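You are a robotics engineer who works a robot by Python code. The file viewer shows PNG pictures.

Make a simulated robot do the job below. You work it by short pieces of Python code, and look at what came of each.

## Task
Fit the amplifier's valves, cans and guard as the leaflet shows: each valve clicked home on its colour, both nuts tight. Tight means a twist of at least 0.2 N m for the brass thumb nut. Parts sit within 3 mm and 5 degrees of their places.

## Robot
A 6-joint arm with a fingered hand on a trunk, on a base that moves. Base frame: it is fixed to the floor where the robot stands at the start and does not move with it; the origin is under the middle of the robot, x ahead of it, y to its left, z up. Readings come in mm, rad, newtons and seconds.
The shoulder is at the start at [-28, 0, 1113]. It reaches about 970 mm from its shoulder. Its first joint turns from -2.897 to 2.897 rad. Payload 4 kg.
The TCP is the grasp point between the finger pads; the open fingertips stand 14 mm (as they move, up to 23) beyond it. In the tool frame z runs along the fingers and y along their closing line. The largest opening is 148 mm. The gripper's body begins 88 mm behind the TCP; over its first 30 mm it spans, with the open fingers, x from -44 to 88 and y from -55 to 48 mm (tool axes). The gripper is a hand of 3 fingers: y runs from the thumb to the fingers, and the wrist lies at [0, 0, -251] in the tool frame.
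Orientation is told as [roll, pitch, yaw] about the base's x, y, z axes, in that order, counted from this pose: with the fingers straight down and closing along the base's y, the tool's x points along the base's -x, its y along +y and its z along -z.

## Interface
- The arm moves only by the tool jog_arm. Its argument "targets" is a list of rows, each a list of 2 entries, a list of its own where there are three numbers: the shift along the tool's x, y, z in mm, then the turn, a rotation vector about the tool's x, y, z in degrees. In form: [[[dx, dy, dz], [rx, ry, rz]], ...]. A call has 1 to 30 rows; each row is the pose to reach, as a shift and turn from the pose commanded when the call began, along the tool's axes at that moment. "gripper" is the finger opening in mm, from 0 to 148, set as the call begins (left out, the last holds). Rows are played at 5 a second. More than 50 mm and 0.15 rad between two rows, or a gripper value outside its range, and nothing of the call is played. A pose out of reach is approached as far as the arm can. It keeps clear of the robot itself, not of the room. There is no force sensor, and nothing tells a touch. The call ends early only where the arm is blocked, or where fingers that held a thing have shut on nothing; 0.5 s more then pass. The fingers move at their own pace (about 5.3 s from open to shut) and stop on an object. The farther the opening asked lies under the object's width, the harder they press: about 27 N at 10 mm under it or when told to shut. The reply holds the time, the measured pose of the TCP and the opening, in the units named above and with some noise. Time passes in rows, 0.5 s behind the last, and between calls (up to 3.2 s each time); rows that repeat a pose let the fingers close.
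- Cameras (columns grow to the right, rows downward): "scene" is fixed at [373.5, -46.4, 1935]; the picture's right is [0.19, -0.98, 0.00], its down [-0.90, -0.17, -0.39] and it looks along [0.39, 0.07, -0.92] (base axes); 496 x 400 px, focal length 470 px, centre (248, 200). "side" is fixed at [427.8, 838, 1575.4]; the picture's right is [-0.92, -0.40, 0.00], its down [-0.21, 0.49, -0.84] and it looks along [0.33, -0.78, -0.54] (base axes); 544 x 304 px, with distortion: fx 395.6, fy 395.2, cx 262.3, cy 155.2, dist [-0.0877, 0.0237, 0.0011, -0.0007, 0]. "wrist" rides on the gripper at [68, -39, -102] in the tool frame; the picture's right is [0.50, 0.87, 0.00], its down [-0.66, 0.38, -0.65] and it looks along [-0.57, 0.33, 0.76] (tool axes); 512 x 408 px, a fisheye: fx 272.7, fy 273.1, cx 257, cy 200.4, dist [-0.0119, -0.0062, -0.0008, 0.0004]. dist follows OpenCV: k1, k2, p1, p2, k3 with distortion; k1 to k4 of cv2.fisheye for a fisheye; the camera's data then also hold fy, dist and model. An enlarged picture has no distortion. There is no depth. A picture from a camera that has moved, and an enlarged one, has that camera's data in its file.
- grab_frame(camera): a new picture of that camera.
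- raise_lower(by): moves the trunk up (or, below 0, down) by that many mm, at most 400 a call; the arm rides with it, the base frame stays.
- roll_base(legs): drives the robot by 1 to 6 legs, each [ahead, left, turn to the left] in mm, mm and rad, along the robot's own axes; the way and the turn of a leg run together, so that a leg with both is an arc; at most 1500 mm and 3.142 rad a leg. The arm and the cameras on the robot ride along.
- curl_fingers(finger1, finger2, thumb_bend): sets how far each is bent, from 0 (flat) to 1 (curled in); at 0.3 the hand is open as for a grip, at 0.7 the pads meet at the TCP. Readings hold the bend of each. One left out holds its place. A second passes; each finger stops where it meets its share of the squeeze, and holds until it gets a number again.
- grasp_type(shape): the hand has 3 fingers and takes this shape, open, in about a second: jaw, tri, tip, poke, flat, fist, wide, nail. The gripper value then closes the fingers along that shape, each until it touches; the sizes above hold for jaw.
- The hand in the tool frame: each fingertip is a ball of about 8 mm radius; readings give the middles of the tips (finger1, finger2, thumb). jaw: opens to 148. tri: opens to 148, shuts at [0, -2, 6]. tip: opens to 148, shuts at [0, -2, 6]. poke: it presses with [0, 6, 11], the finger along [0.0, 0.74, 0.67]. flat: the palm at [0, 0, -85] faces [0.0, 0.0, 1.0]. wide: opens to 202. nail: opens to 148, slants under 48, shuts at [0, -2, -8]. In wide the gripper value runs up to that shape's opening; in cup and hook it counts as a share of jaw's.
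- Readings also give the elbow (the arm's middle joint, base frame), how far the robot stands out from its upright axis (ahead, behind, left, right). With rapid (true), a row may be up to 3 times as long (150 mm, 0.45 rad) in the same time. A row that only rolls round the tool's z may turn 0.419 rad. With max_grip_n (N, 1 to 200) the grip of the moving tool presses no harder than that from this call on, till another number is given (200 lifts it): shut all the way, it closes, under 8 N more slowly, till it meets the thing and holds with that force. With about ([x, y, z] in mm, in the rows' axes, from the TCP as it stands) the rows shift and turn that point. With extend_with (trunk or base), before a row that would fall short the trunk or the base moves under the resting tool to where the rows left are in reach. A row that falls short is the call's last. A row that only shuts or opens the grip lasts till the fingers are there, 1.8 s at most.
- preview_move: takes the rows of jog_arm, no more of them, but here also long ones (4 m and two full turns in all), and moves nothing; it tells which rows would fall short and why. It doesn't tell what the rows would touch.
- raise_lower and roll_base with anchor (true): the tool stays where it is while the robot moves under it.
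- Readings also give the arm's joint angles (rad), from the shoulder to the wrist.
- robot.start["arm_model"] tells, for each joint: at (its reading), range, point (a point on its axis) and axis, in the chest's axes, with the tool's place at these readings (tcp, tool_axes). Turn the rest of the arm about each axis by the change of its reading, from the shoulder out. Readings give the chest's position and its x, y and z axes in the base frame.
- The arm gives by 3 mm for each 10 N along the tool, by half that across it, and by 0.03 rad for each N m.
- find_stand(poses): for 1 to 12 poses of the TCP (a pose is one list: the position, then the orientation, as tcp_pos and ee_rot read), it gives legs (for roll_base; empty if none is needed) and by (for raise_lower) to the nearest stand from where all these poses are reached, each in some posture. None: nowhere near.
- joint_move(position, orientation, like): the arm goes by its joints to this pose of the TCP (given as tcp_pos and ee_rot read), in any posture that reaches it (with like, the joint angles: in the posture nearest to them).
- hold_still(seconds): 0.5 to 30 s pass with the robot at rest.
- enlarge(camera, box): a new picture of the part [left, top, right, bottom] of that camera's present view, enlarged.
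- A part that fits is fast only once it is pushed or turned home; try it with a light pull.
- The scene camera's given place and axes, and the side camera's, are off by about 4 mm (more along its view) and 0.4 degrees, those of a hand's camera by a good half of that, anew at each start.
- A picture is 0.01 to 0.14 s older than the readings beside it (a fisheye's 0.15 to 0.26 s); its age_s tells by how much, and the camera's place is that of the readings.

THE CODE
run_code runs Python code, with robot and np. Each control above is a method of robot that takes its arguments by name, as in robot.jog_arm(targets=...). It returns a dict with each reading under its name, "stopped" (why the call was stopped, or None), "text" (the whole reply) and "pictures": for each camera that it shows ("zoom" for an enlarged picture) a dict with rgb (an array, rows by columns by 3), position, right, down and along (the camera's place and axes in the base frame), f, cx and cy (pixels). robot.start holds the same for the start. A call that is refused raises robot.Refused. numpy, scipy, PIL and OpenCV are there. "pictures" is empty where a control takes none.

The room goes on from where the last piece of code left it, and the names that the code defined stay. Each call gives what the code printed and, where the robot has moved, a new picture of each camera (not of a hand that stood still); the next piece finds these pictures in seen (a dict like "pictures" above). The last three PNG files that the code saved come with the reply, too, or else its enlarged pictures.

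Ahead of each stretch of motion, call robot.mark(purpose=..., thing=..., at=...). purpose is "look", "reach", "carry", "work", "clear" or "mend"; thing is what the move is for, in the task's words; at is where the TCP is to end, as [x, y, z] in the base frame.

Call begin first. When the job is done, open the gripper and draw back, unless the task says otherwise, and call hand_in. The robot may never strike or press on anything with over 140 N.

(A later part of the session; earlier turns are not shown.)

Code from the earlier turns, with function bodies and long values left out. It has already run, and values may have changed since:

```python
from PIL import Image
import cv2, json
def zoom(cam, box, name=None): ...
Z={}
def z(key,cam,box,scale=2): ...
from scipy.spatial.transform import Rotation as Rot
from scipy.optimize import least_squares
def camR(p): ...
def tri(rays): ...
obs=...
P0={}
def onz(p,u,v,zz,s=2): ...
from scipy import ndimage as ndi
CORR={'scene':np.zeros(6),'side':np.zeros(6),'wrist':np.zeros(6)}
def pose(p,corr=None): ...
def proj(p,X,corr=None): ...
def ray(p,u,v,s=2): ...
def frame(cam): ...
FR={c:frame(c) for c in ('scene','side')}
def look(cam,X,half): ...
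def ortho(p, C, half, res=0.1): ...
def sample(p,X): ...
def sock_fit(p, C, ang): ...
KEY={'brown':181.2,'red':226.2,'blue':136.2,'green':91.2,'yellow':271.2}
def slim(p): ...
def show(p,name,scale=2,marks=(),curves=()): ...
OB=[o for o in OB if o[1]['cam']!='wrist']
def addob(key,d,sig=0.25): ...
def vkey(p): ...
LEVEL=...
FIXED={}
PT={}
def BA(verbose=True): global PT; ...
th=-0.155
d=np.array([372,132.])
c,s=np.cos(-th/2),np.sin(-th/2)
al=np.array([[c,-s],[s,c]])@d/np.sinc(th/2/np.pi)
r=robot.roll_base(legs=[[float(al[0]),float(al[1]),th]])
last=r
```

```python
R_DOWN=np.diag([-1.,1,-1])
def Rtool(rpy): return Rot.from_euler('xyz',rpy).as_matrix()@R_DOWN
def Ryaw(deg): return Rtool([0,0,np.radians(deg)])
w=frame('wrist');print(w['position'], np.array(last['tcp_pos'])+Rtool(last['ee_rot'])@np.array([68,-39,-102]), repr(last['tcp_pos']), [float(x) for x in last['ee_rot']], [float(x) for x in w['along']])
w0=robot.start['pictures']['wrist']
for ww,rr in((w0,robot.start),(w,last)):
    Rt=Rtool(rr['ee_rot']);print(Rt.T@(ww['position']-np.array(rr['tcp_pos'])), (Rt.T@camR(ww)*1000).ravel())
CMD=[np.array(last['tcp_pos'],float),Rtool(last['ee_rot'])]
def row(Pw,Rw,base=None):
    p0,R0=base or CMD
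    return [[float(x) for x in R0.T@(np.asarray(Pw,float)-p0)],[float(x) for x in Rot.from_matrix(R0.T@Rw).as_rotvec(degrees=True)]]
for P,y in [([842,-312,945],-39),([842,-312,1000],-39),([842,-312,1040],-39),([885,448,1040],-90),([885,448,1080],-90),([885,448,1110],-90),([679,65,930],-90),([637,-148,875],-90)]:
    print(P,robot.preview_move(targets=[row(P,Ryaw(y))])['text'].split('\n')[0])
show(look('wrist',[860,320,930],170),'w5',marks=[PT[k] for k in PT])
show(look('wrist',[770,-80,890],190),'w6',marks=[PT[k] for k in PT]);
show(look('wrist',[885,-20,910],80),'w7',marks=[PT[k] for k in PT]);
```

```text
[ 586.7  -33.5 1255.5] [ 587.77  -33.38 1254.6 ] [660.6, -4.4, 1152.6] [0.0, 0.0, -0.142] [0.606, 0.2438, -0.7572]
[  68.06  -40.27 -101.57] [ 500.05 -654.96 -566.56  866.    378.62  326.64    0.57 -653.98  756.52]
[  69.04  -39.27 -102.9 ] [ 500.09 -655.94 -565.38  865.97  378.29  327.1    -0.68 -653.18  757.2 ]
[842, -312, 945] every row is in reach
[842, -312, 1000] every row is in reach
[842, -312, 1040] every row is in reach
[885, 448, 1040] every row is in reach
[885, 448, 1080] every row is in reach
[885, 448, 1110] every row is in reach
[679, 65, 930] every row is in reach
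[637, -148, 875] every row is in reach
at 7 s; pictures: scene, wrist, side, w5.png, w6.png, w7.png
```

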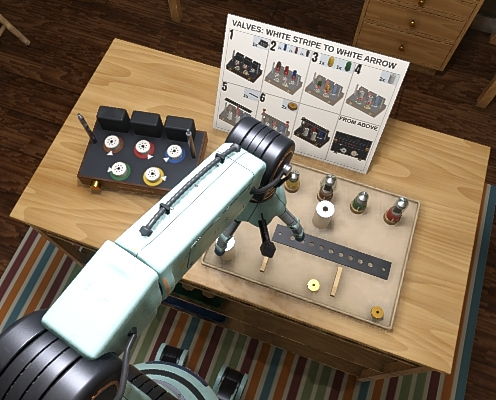

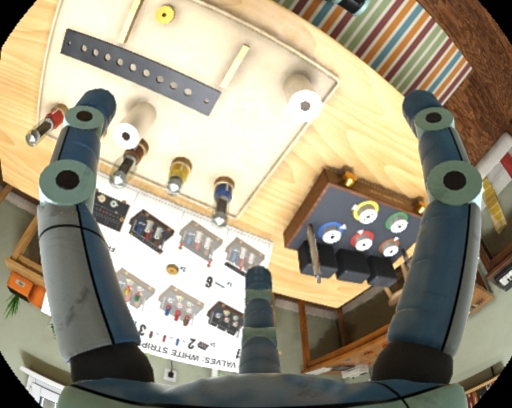

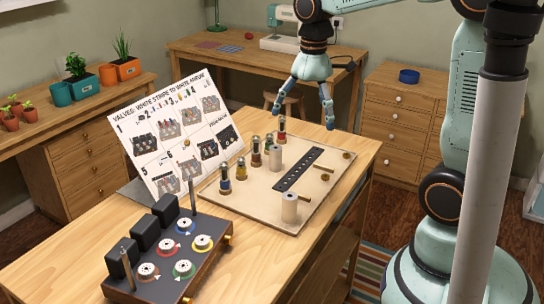

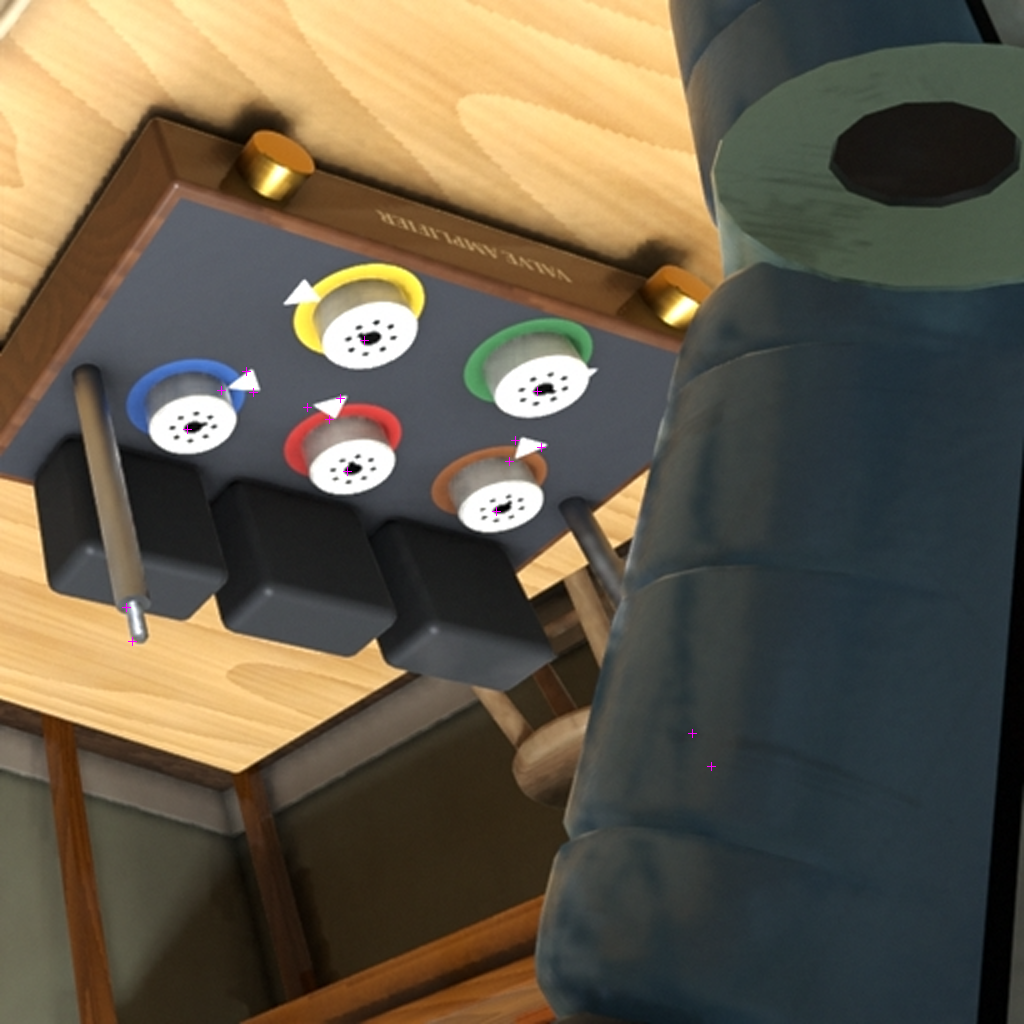

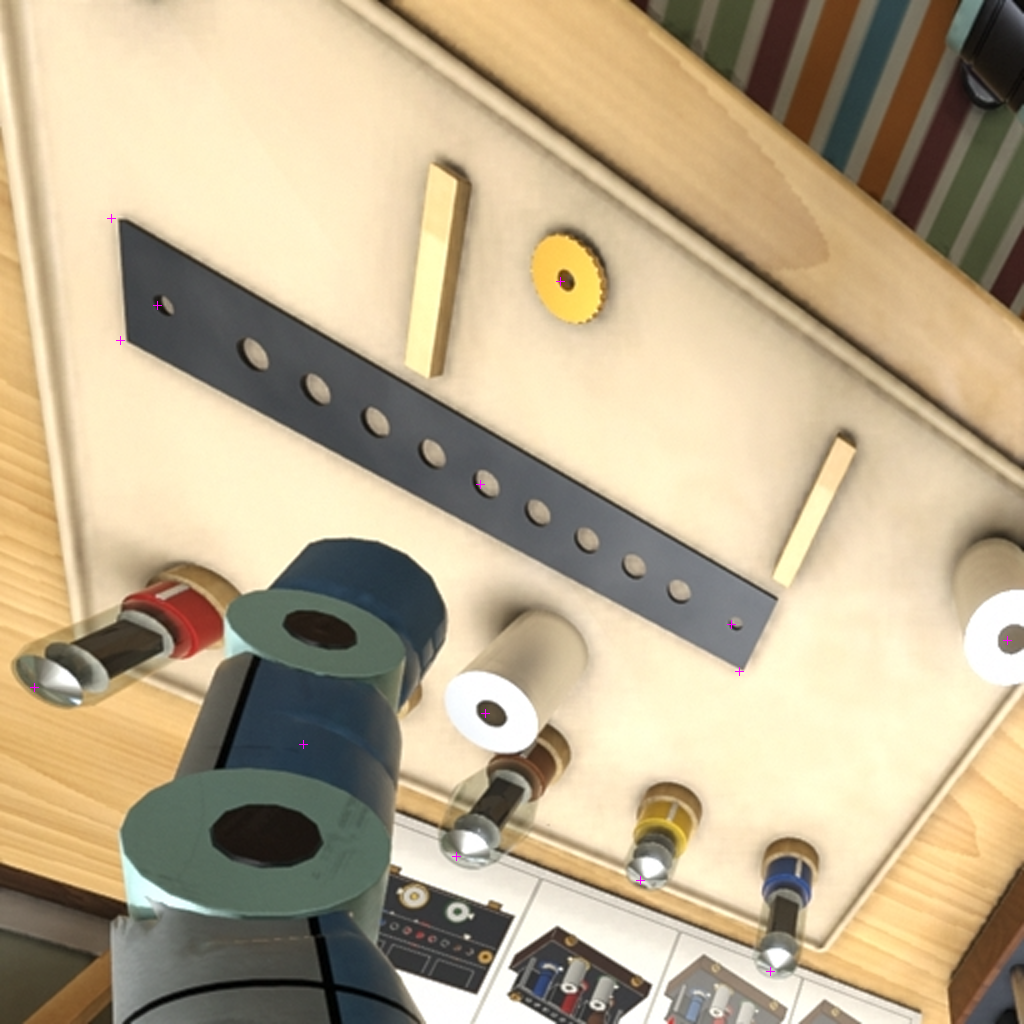

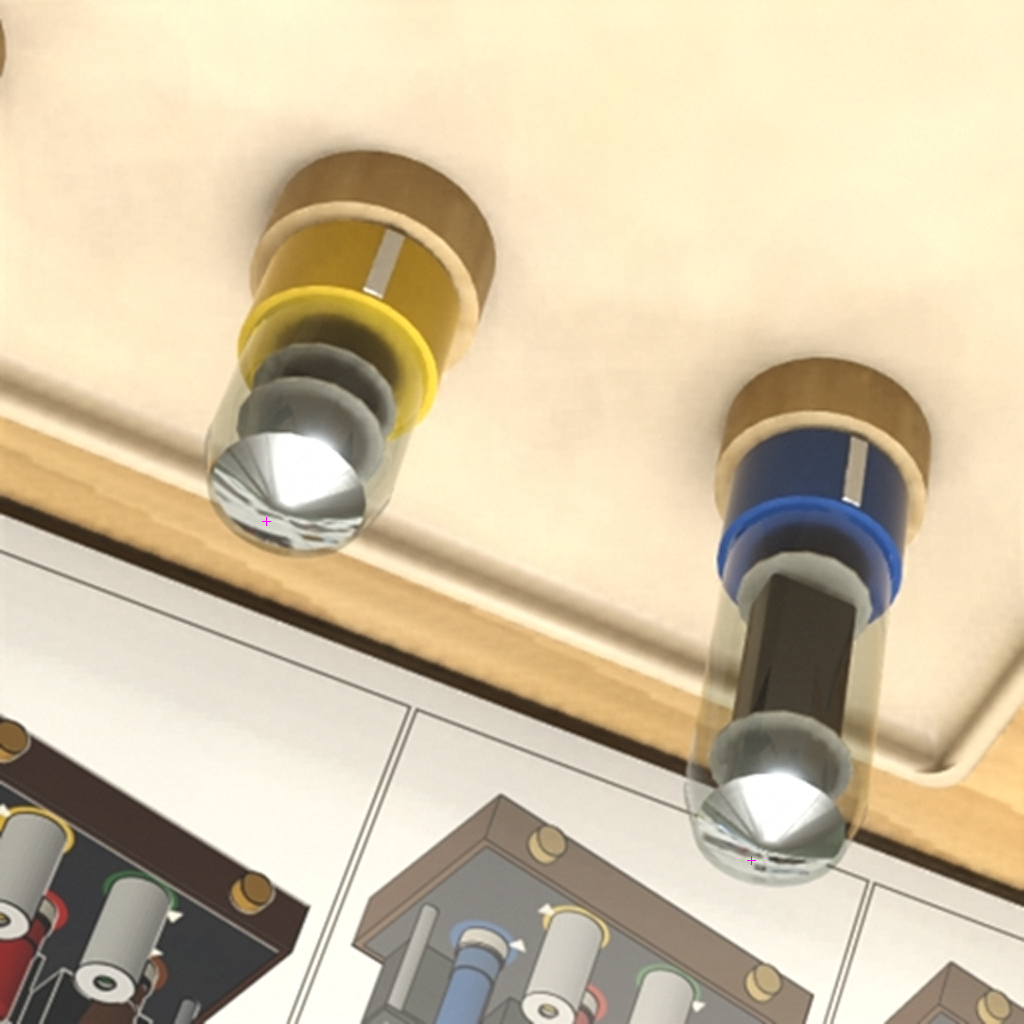

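```python
def add_socks(cols,cam='wrist'):
    for c in cols:
        X0=PT['sock_'+c]; p=look(cam,X0,28); X,a,rp,s_=sock_fit(p,X0,KEY[c]);print(c,X-X0,round(a,2),round(rp,2),round(s_,2))
        if s_>0.85: OB.append(('sock_'+c,slim(p),proj(p,X),0.08))
add_socks(KEY)
addob('w5',{'studR':(139,636.5)})
addob('w6',{'nut1':(566.5,280),'gh1':(736,623.5),'gh2':(164.5,305),'can2':(492,713),'gc3':(127,341),'gc4':(118.5,219),'gc1':(744,671),'gmid':(486.5,483.5),'can1':(1012,639)})
import inspect
VS=[.6,.6,.6,.001,.001,.001]
def BA(verbose=True):
    global PT,VIEWC
    names=sorted({o[0] for o in OB}); ni={n:i for i,n in enumerate(names)}
    views=list(dict.fromkeys([vkey(o[1]) for o in OB if o[1]['cam']=='wrist'])); vi={v:i for i,v in enumerate(views)}
    X0=np.array([PT[n] if n in PT else (FIXED[n][0] if n in FIXED else tri([ray(o[1],*o[2],s=1) for o in OB if o[0]==n])[0]) for n in names])
    cams=['scene','side','wrist']
    ci=np.array([cams.index(o[1]['cam']) for o in OB]); pi=np.array([ni[o[0]] for o in OB])
    wi=np.array([vi[vkey(o[1])] if o[1]['cam']=='wrist' else len(views) for o in OB])
    R0=np.array([camR(o[1]) for o in OB]);O0=np.array([o[1]['position'] for o in OB],float)
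    D=np.array([[(o[2][0]-o[1]['cx'])/o[1]['f'],(o[2][1]-o[1]['cy'])/o[1]['f'],1] for o in OB]);D/=np.linalg.norm(D,axis=1)[:,None]
    sg=np.array([o[3] for o in OB]); nv=len(views)
    def errs(q):
        C=q[:18].reshape(3,6);V=np.vstack([q[18:18+6*nv].reshape(-1,6),np.zeros(6)]);X=q[18+6*nv:].reshape(-1,3)
        c=C[ci]+V[wi]
        o=O0+np.einsum('nij,nj->ni',R0,c[:,:3]); d=np.einsum('nij,nj->ni',R0,Rot.from_rotvec(c[:,3:]).apply(D))
        return np.cross(X[pi]-o,d),C,V,X
    def f(q):
        e,C,V,X=errs(q)
        r=[(e/sg[:,None]).ravel(),(C[:2]/[3,3,5,.005,.005,.005]).ravel(),C[2]/[1.6,1.6,3,.003,.003,.003],(V[:-1]/VS).ravel()]
        for g in LEVEL:
            zz=X[[ni[n] for n in g if n in ni],2]; r.append((zz-zz.mean())/0.05)
        for a,b in [('studL','shL'),('studR','shR')]: r.append((X[ni[a],:2]-X[ni[b],:2])/0.05)
        for n,(Xf,s) in FIXED.items(): r.append((X[ni[n]]-Xf)/s)
        return np.concatenate(r)
    q0=np.concatenate([CORR[c] for c in cams]+[np.zeros(6*nv),X0.ravel()])
    s=least_squares(f,q0,x_scale='jac',loss='soft_l1',f_scale=2.5)
    e,C,V,X=errs(s.x)
    for i,c in enumerate(cams): CORR[c]=C[i]; print(c,C[i,:3],np.degrees(C[i,3:]))
    sd=np.sqrt(np.diag(np.linalg.pinv(s.jac.T@s.jac)))[18+6*nv:].reshape(-1,3)
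    PT={n:X[ni[n]] for n in names}
    VIEWC.update({v:V[vi[v]] for v in views})
    for v in views: print('view',np.array(v),V[vi[v],:3],V[vi[v],3:]*1000)
    if verbose:
        for n in names:
            if not n.startswith('arr'): print(n,PT[n],'sd',sd[ni[n]],np.linalg.norm(e[pi==ni[n]],axis=1))
VIEWC={}
def pose(p,corr=None):
    c=(corr or CORR)[p['cam']]
    if p['cam']=='wrist': c=c+VIEWC.get(vkey(p),0)
    if '_R' not in p: p['_R']=camR(p)
    R=p['_R']
    return np.array(p['position'],float)+R@c[:3], R@Rot.from_rotvec(c[3:]).as_matrix()
BA()
def circ(C,r,n=48,a0=0,a1=360):
    t=np.radians(np.linspace(a0,a1,n,endpoint=False)); return np.asarray(C,float)+r*np.stack([np.cos(t),np.sin(t),0*t],-1)
c=PT['v_blue'];zt=PT['gh1'][2]-4
cv=[circ([c[0],c[1],zt],19.5),circ([c[0],c[1],zt+16],19.5),circ([c[0],c[1],zt+16],16.5),circ([c[0],c[1],zt+36],16.5)]
show(look('wrist',[c[0],c[1],910],55),'w5',curves=cv); show(look('side',[c[0],c[1],910],60),'d5',scale=3,curves=cv);
```

```text
brown [-2.5   0.99  0.  ] 181.46 8.67 0.97
red [-2.36  1.29  0.  ] 226.54 8.67 0.97
blue [-2.15  1.52  0.  ] 136.52 8.68 0.97
green [-2.18  1.08  0.  ] 91.52 8.67 0.97
yellow [-1.99  1.36  0.  ] 271.51 8.67 0.97
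scene [ 1.35  0.69 -5.12] [-0.16 -0.26 -0.37]
side [1.77 0.42 0.05] [0.11 0.12 0.23]
wrist [0.01 0.94 4.76] [-0.03  0.05 -0.08]
view [ 267.9 -121.1 1256.1] [0.52 0.   0.45] [ 0.38  0.64 -0.53]
view [ 586.7  -33.5 1255.5] [-0.52  0.13 -0.27] [-0.43 -0.54  0.37]
can1 [678.64  66.52 940.34] sd [1.84 1.56 2.22] [0.06 0.03 0.06]
can2 [ 800.15 -142.16  940.34] sd [1.98 1.64 2.22] [0.03 0.19 0.12 0.07]
gc1 [771.15 -39.62 865.58] sd [1.96 1.61 2.31] [0.31 0.18 0.14 0.23]
gc3 [ 727.77 -320.3   865.59] sd [2.03 1.74 2.31] [0.17 0.16 0.17]
gc4 [ 684.5  -313.75  865.58] sd [2.   1.71 2.31] [0.03 0.12 0.14]
gh1 [747.44 -50.27 865.58] sd [1.94 1.59 2.31] [0.12 0.11 0.1  0.05]
gh2 [ 708.25 -303.07  865.58] sd [2.01 1.71 2.31] [0.1  0.17 0.07]
gmid [ 727.67 -176.56  865.58] sd [1.96 1.61 2.31] [0.08 0.18 0.02 0.26]
nut1 [ 636.95 -146.74  874.68] sd [1.9  1.55 2.3 ] [0.05 0.08 0.02 0.12]
nut2 [ 604.28 -295.36  874.68] sd [1.96 1.65 2.3 ] [0.01 0.02]
shL [ 884.13  449.8  1016.17] sd [2.14 2.09 2.16] [0.12 0.12]
shR [ 891.15  193.99 1016.17] sd [2.03 1.78 2.16] [0.11 0.12]
sock_blue [889.74 242.04 919.91] sd [2.08 1.84 2.24] [0.04 0.06 0.05]
sock_brown [885.27 401.86 919.9 ] sd [2.15 2.04 2.24] [0.08 0.03 0.05 0.02]
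sock_green [816.43 362.01 919.91] sd [2.04 1.93 2.24] [0.02 0.01 0.03 0.02]
sock_red [887.54 321.94 919.9 ] sd [2.11 1.93 2.24] [0.07 0.04 0.06 0.02]
sock_yellow [818.73 278.05 919.93] sd [2.01 1.82 2.24] [0.   0.05 0.05 0.03]
studL [ 884.13  449.79 1029.59] sd [2.14 2.09 2.15] [0.27 0.46 0.17]
studR [ 891.15  193.99 1029.56] sd [2.03 1.78 2.15] [0.17 0.15 0.57]
v_blue [891.71  25.48 965.1 ] sd [2.15 1.82 2.41] [0.35 0.35]
v_brown [ 867.29 -142.34  968.17] sd [2.15 1.84 2.42] [0.24 0.24]
v_green [ 854.94 -226.47  934.18] sd [2.18 1.9  2.48] [0.42 0.42]
v_red [ 842.35 -309.89  964.46] sd [2.22 1.98 2.46] [0.82 0.79]
v_yellow [879.11 -58.1  935.25] sd [2.16 1.82 2.45] [0.4  0.39]
at 7 s; pictures: w5.png, d5.png
```

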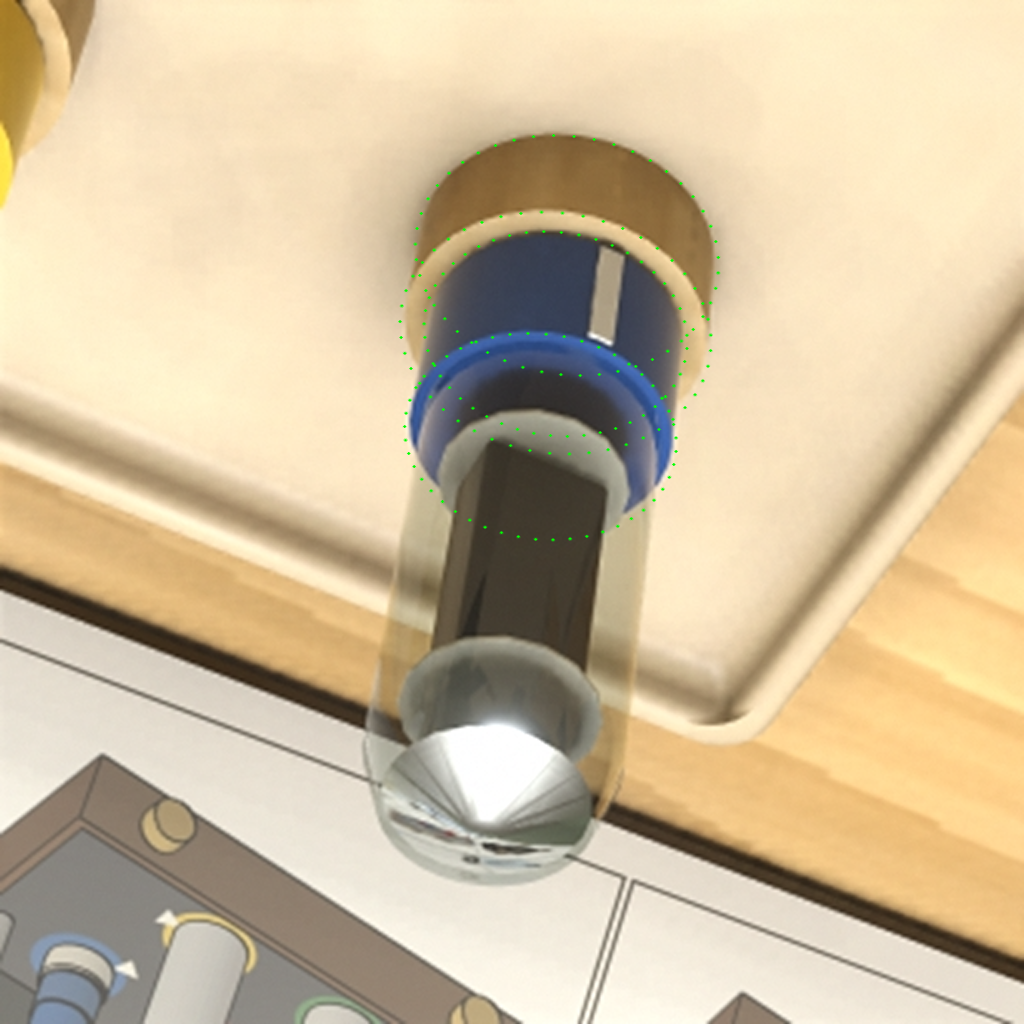

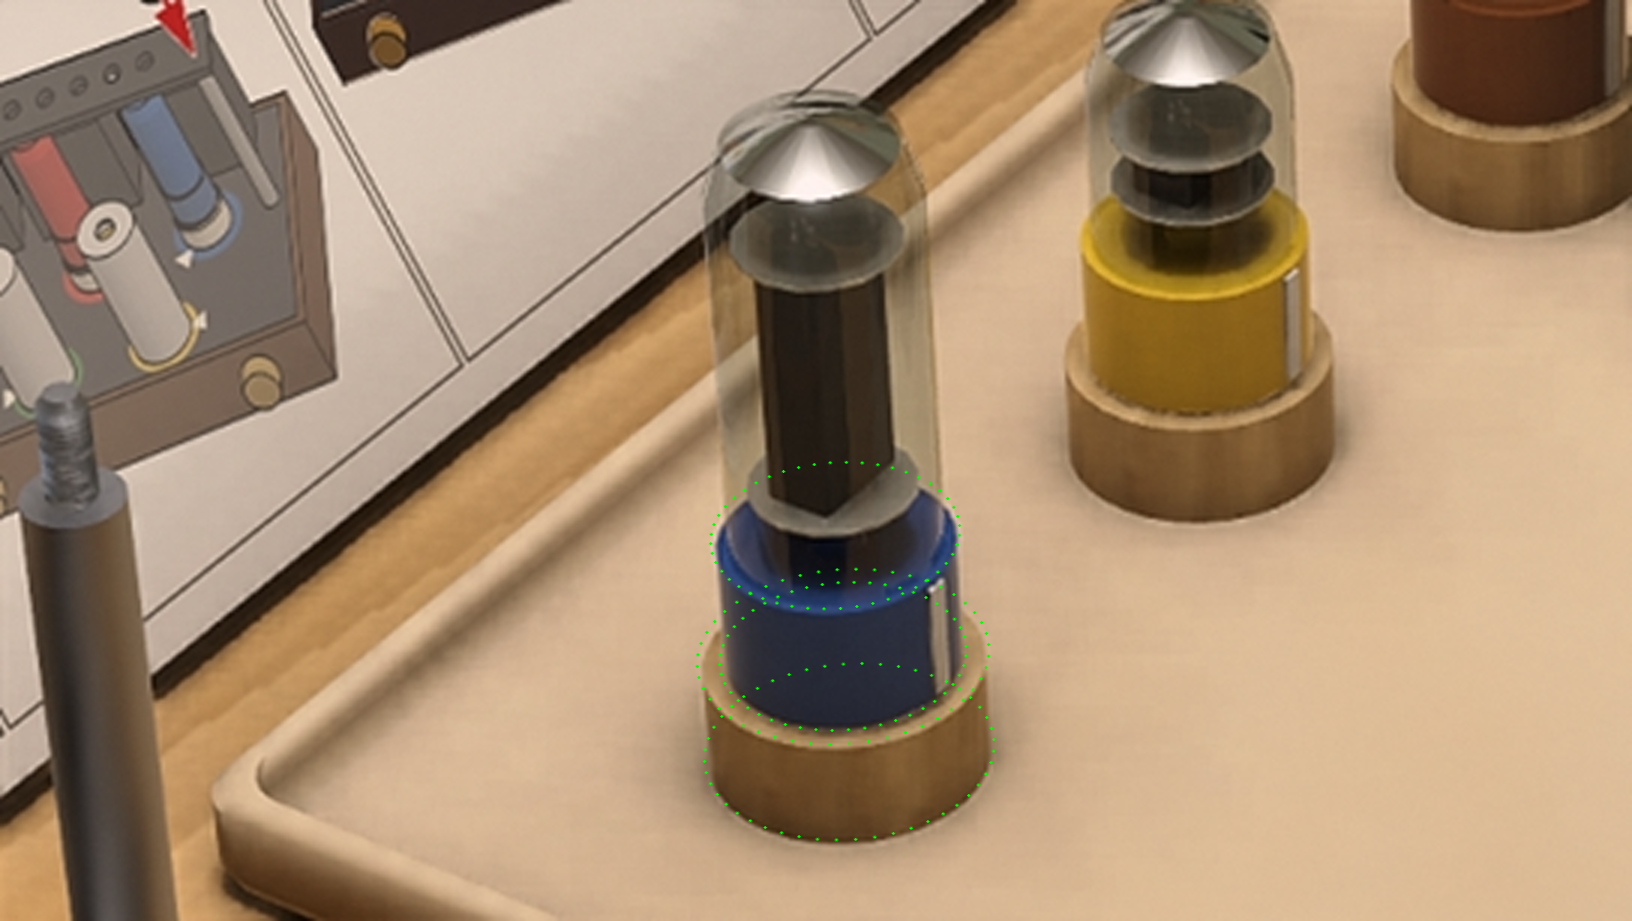

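```python
CAMP=np.array([68.2,-39.4,-102.]); 
_al=np.array([-0.566,0.3268,0.7569]);_al/=np.linalg.norm(_al);_r=np.array([.5,.8660254,0]);CAMR=np.array([_r,np.cross(_al,_r),_al]).T
def tool_from_cam(p):
    # hand pose implied by a wrist picture (with that view's correction, if any)
    c=VIEWC.get(vkey(p),np.zeros(6));R=camR(p);o=np.array(p['position'],float)+R@c[:3];R=R@Rot.from_rotvec(c[3:]).as_matrix()
    Rt=R@CAMR.T; return o-Rt@CAMP,Rt
def fpt(az,r,zz,h):
    a=np.radians(az);return np.array([r*np.cos(a)-h*np.sin(a),r*np.sin(a)+h*np.cos(a),zz])
T1=tool_from_cam(Z['w6']);T0=tool_from_cam(Z['w3'])
for nm,o in {'mid':[('w6',T1,-90,1,(266,834.5)),('hand0',T0,30,1,(737,400)),('hand0',T0,150,-1,(394.5,346))],'dist':[('w6',T1,-90,1,(320,629.5)),('hand0',T0,30,1,(743,497)),('hand0',T0,150,-1,(343,430))]}.items():
    f=lambda q:np.concatenate([np.cross(T[0]+T[1]@fpt(az,q[0],q[1],s*q[2])-ray(Z[k],*uv)[0],ray(Z[k],*uv)[1]) for k,T,az,s,uv in o])
    s=least_squares(f,[60,-40,9]);print(nm,s.x,s.fun)
# stripes
def stripe(p,C,zb,r=16.5,a0=120,a1=230,h=(5,16)):
    a=np.arange(a0,a1,.25);t=np.radians(a)
    X=np.stack([np.stack([C[0]+r*np.cos(t),C[1]+r*np.sin(t),0*t+zb+hh],-1) for hh in np.linspace(*h,12)])
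    v=np.nanmean(sample(p,X).min(-1),0); v=v-np.nanmedian(v); m=v>np.nanmax(v)*.5
    return a[m].mean(), a[m].max()-a[m].min()
for c,ks in {'blue':['sD','w7','w5'],'yellow':['sD','w7'],'brown':['sE'],'green':['sE','sF'],'red':['sF','w6']}.items():
    print(c,[np.round(stripe(Z[k],PT['v_'+c],877.3,a0=145,a1=200),1) for k in ks])
d=PT['v_blue']-PT['v_red'];print('row',np.degrees(np.arctan2(d[1],d[0]))+90)
d=PT['gh1']-PT['gh2'];print('guard',np.degrees(np.arctan2(d[1],d[0])),np.linalg.norm(d))
d=PT['shL']-PT['shR'];print('posts',np.degrees(np.arctan2(d[1],d[0])),np.linalg.norm(d)); print(PT['arr_red'])
zd=PT['arr_red'][2]
print('tr foot',onz(Z['sA'],400,303,zd),onz(Z['sA'],650,338,zd))
print('tr top corner',tri([ray(Z['sA'],592,176),ray(Z['w4'],430,689)]))
```

```text
mid [ 65.5  -46.93   5.91] [-0.09 -0.2   0.04  0.23  0.05 -0.2  -0.03  0.11 -0.26]
dist [ 77.52 -15.51   6.51] [-0.25 -0.31  0.02  0.19  0.03 -0.15  0.1   0.17 -0.37]
blue [array([171.8,  11. ]), array([172.1,  11.2]), array([171.9,  11.2])]
yellow [array([173.4,  11.2]), array([173.6,  10.8])]
brown [array([172.9,  10.8])]
green [array([172.9,  11.2]), array([172.8,  11. ])]
red [array([174.8,  12. ]), array([174.5,  12.5])]
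row 171.6277058848845
guard 81.18920319855758 255.81749558222194
posts 91.57205159499374 255.90220171700977
[874.81 308.92 904.7 ]
tr foot [921.13 434.33 904.7 ] [923.2  379.27 904.7 ]
tr top corner (array([926.26, 377.89, 963.45]), [np.float64(0.03712823721488798), np.float64(0.03712823721497469)])
at 7 s; pictures: none, as the robot has not moved
```

```python
tp,Rt=tool_from_cam(Z['w6']); CMD=[(np.array(last['tcp_pos'])+tp)/2,Rtool([0,0,-0.1425])]
LOG=[]
def yaw_of(R): return np.degrees(Rot.from_matrix(R@R_DOWN).as_euler('xyz'))[2]
YAW=[yaw_of(CMD[1])]
def play(poses,quiet=False,**kw):
    global CMD,last
    r=robot.jog_arm(targets=[row(P,R) for P,R in poses],**kw); last=r
    CMD=[np.array(poses[-1][0],float),poses[-1][1]]
    y=yaw_of(CMD[1]); 
    extra=[l for l in r['text'].split('\n') if l.split(':')[0] not in r]
    if r['stopped'] or 'measured one' in r['text']:
        print('STOPPED',r['stopped'],'aim',CMD[0]); CMD=[np.array(r['tcp_pos'],float),Rtool(r['ee_rot'])]
    LOG.append((CMD[0].copy(),CMD[1].copy(),r))
    er=Rot.from_matrix(Rtool(r['ee_rot'])@CMD[1].T).as_rotvec()*1000
    ft=np.array(r['fingertips'])
    if not quiet: print('t',r['time'],'cmd',CMD[0],round(y,1),'err',np.array(r['tcp_pos'])-CMD[0],'mrad',er,'w',r['width'],'tips r',np.hypot(ft[:,0],ft[:,1]),'z',ft[:,2],'q',r['joint angles'],extra)
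    return r
def path(wps,v=200,acc=400,blend=30,wmax=38,vend=None,tilt=None):
    # wps: list of (position, yaw in degrees) ; rounded corners, smooth speed; rows at 5 Hz
    y0=yaw_of(CMD[1]); y0+=360*round((wps[0][1]-y0)/360)
    W=[np.r_[CMD[0],y0]]+[np.r_[np.asarray(p,float),y] for p,y in wps]
    pts=[W[0]]
    for i in range(1,len(W)-1):
        a,b,c=W[i-1],W[i],W[i+1];la,lc=np.linalg.norm((a-b)[:3]),np.linalg.norm((c-b)[:3])
        bl=blend[i-1] if np.ndim(blend) else blend
        A=b+(a-b)*min(bl/max(la,1e-6),.5 if i>1 else 1);C=b+(c-b)*min(bl/max(lc,1e-6),.5 if i<len(W)-2 else 1)
        pts+=list(np.linspace(pts[-1],A,60)[1:])+[(1-t)**2*A+2*t*(1-t)*b+t*t*C for t in np.linspace(0,1,30)[1:]]
    pts=np.array(pts+list(np.linspace(pts[-1],W[-1],100)[1:]))
    d=np.diff(pts,axis=0); ds=np.maximum(np.maximum(np.linalg.norm(d[:,:3],axis=1),abs(d[:,3])*v/wmax),1e-9)
    s=np.r_[0,np.cumsum(ds)];sm=(s[1:]+s[:-1])/2
    vv=np.minimum(v,np.minimum(np.sqrt(2*acc*sm),np.sqrt(2*(vend or acc)*(s[-1]-sm))))+1e-6
    t=np.r_[0,np.cumsum(ds/vv)];n=max(1,int(np.ceil(t[-1]/.2)))
    Q=np.array([np.interp(np.arange(1,n+1)/n*t[-1],t,pts[:,k]) for k in range(4)]).T
    t0=Rot.from_matrix(CMD[1]@Ryaw(y0).T).as_rotvec(); t1=t0 if tilt is None else np.asarray(tilt,float)
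    return [(q[:3],Rot.from_rotvec(t0+(t1-t0)*(i+1)/n).as_matrix()@Ryaw(q[3])) for i,q in enumerate(Q)]
def go(wps,gripper=None,max_grip_n=None,**kw):
    ps=path(wps,**kw); k={}
    if gripper is not None: k['gripper']=float(gripper)
    if max_grip_n is not None: k['max_grip_n']=max_grip_n
    assert len(ps)<=30,len(ps)
    pv=robot.preview_move(targets=[row(P,R) for P,R in ps])['text'].split('\n')[0]
    if 'every row is in reach' not in pv: raise RuntimeError(pv)
    return play(ps,**k)
def grip(w,n=1,**kw): return play([(CMD[0],CMD[1])]*n,gripper=float(w),**kw)
c=PT['v_blue']
robot.mark(purpose='reach',thing='blue valve',at=[float(c[0]),float(c[1]),935])
go([([c[0],c[1],1030],-23),([c[0],c[1],995],-23)],gripper=56,v=150,tilt=[0,0,0])
print(last['fingertips'],last['bend'],last['pictures'].keys())
```

```text
t 9.7 cmd [891.71  25.48 995.  ] -23.0 err [-1.51  0.02 -0.4 ] mrad [0.   0.   4.43] w 56.9 tips r [35.   36.52 34.7 ] z [5.6 6.7 5.9] q [0.031, 0.541, 0.0, 1.384, 0.003, 1.073, -1.351] []
[[30.2, 17.7, 5.6], [-31.0, 19.3, 6.7], [-0.3, -34.7, 5.9]] [0.55, 0.55, 0.55] dict_keys([])
at 10 s; pictures: scene, wrist, side
```

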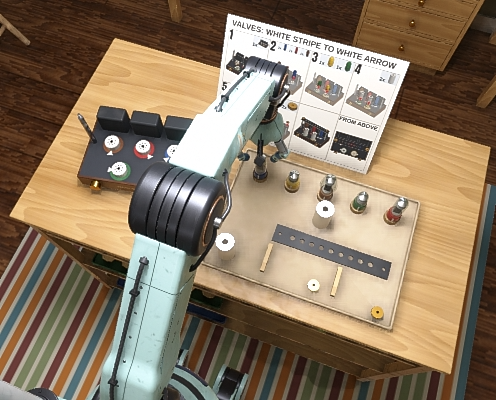

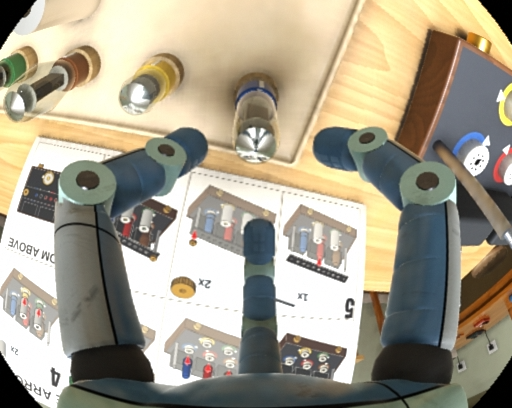

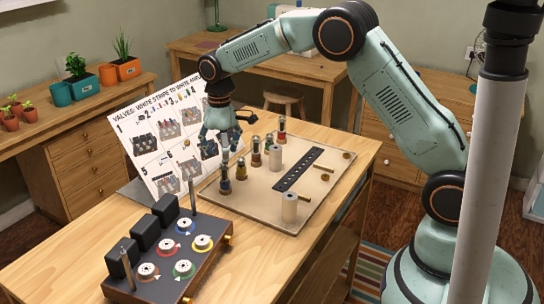

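```python
w=frame('wrist');tp,Rt=tool_from_cam(w);print(tp,tp-CMD[0],yaw_of(Rt))
tips=[tp+Rt@fpt(a,35.6,6,0) for a in (30,150,-90)]
def vcurves(c,zb=877.3): return [circ([c[0],c[1],zb-15.8],19),circ([c[0],c[1],zb],16),circ([c[0],c[1],zb+20],16)]
mk=[PT[k] for k in PT]
show(look('side',tp+[0,0,10],70),'d5',scale=3,marks=tips+mk)
show(look('scene',tp+[0,0,10],80),'s5',scale=2,marks=tips+mk)
p=zoom('wrist',[50,30,470,300]);p['cam']='wrist'
show(p,'w5',scale=3,marks=tips+mk,curves=vcurves(PT['v_blue'])+vcurves(PT['v_yellow']));
```

```text
[891.22  26.18 996.56] [-0.49  0.69  1.56] -22.619999684226663
at 10 s; pictures: d5.png, s5.png, w5.png
```

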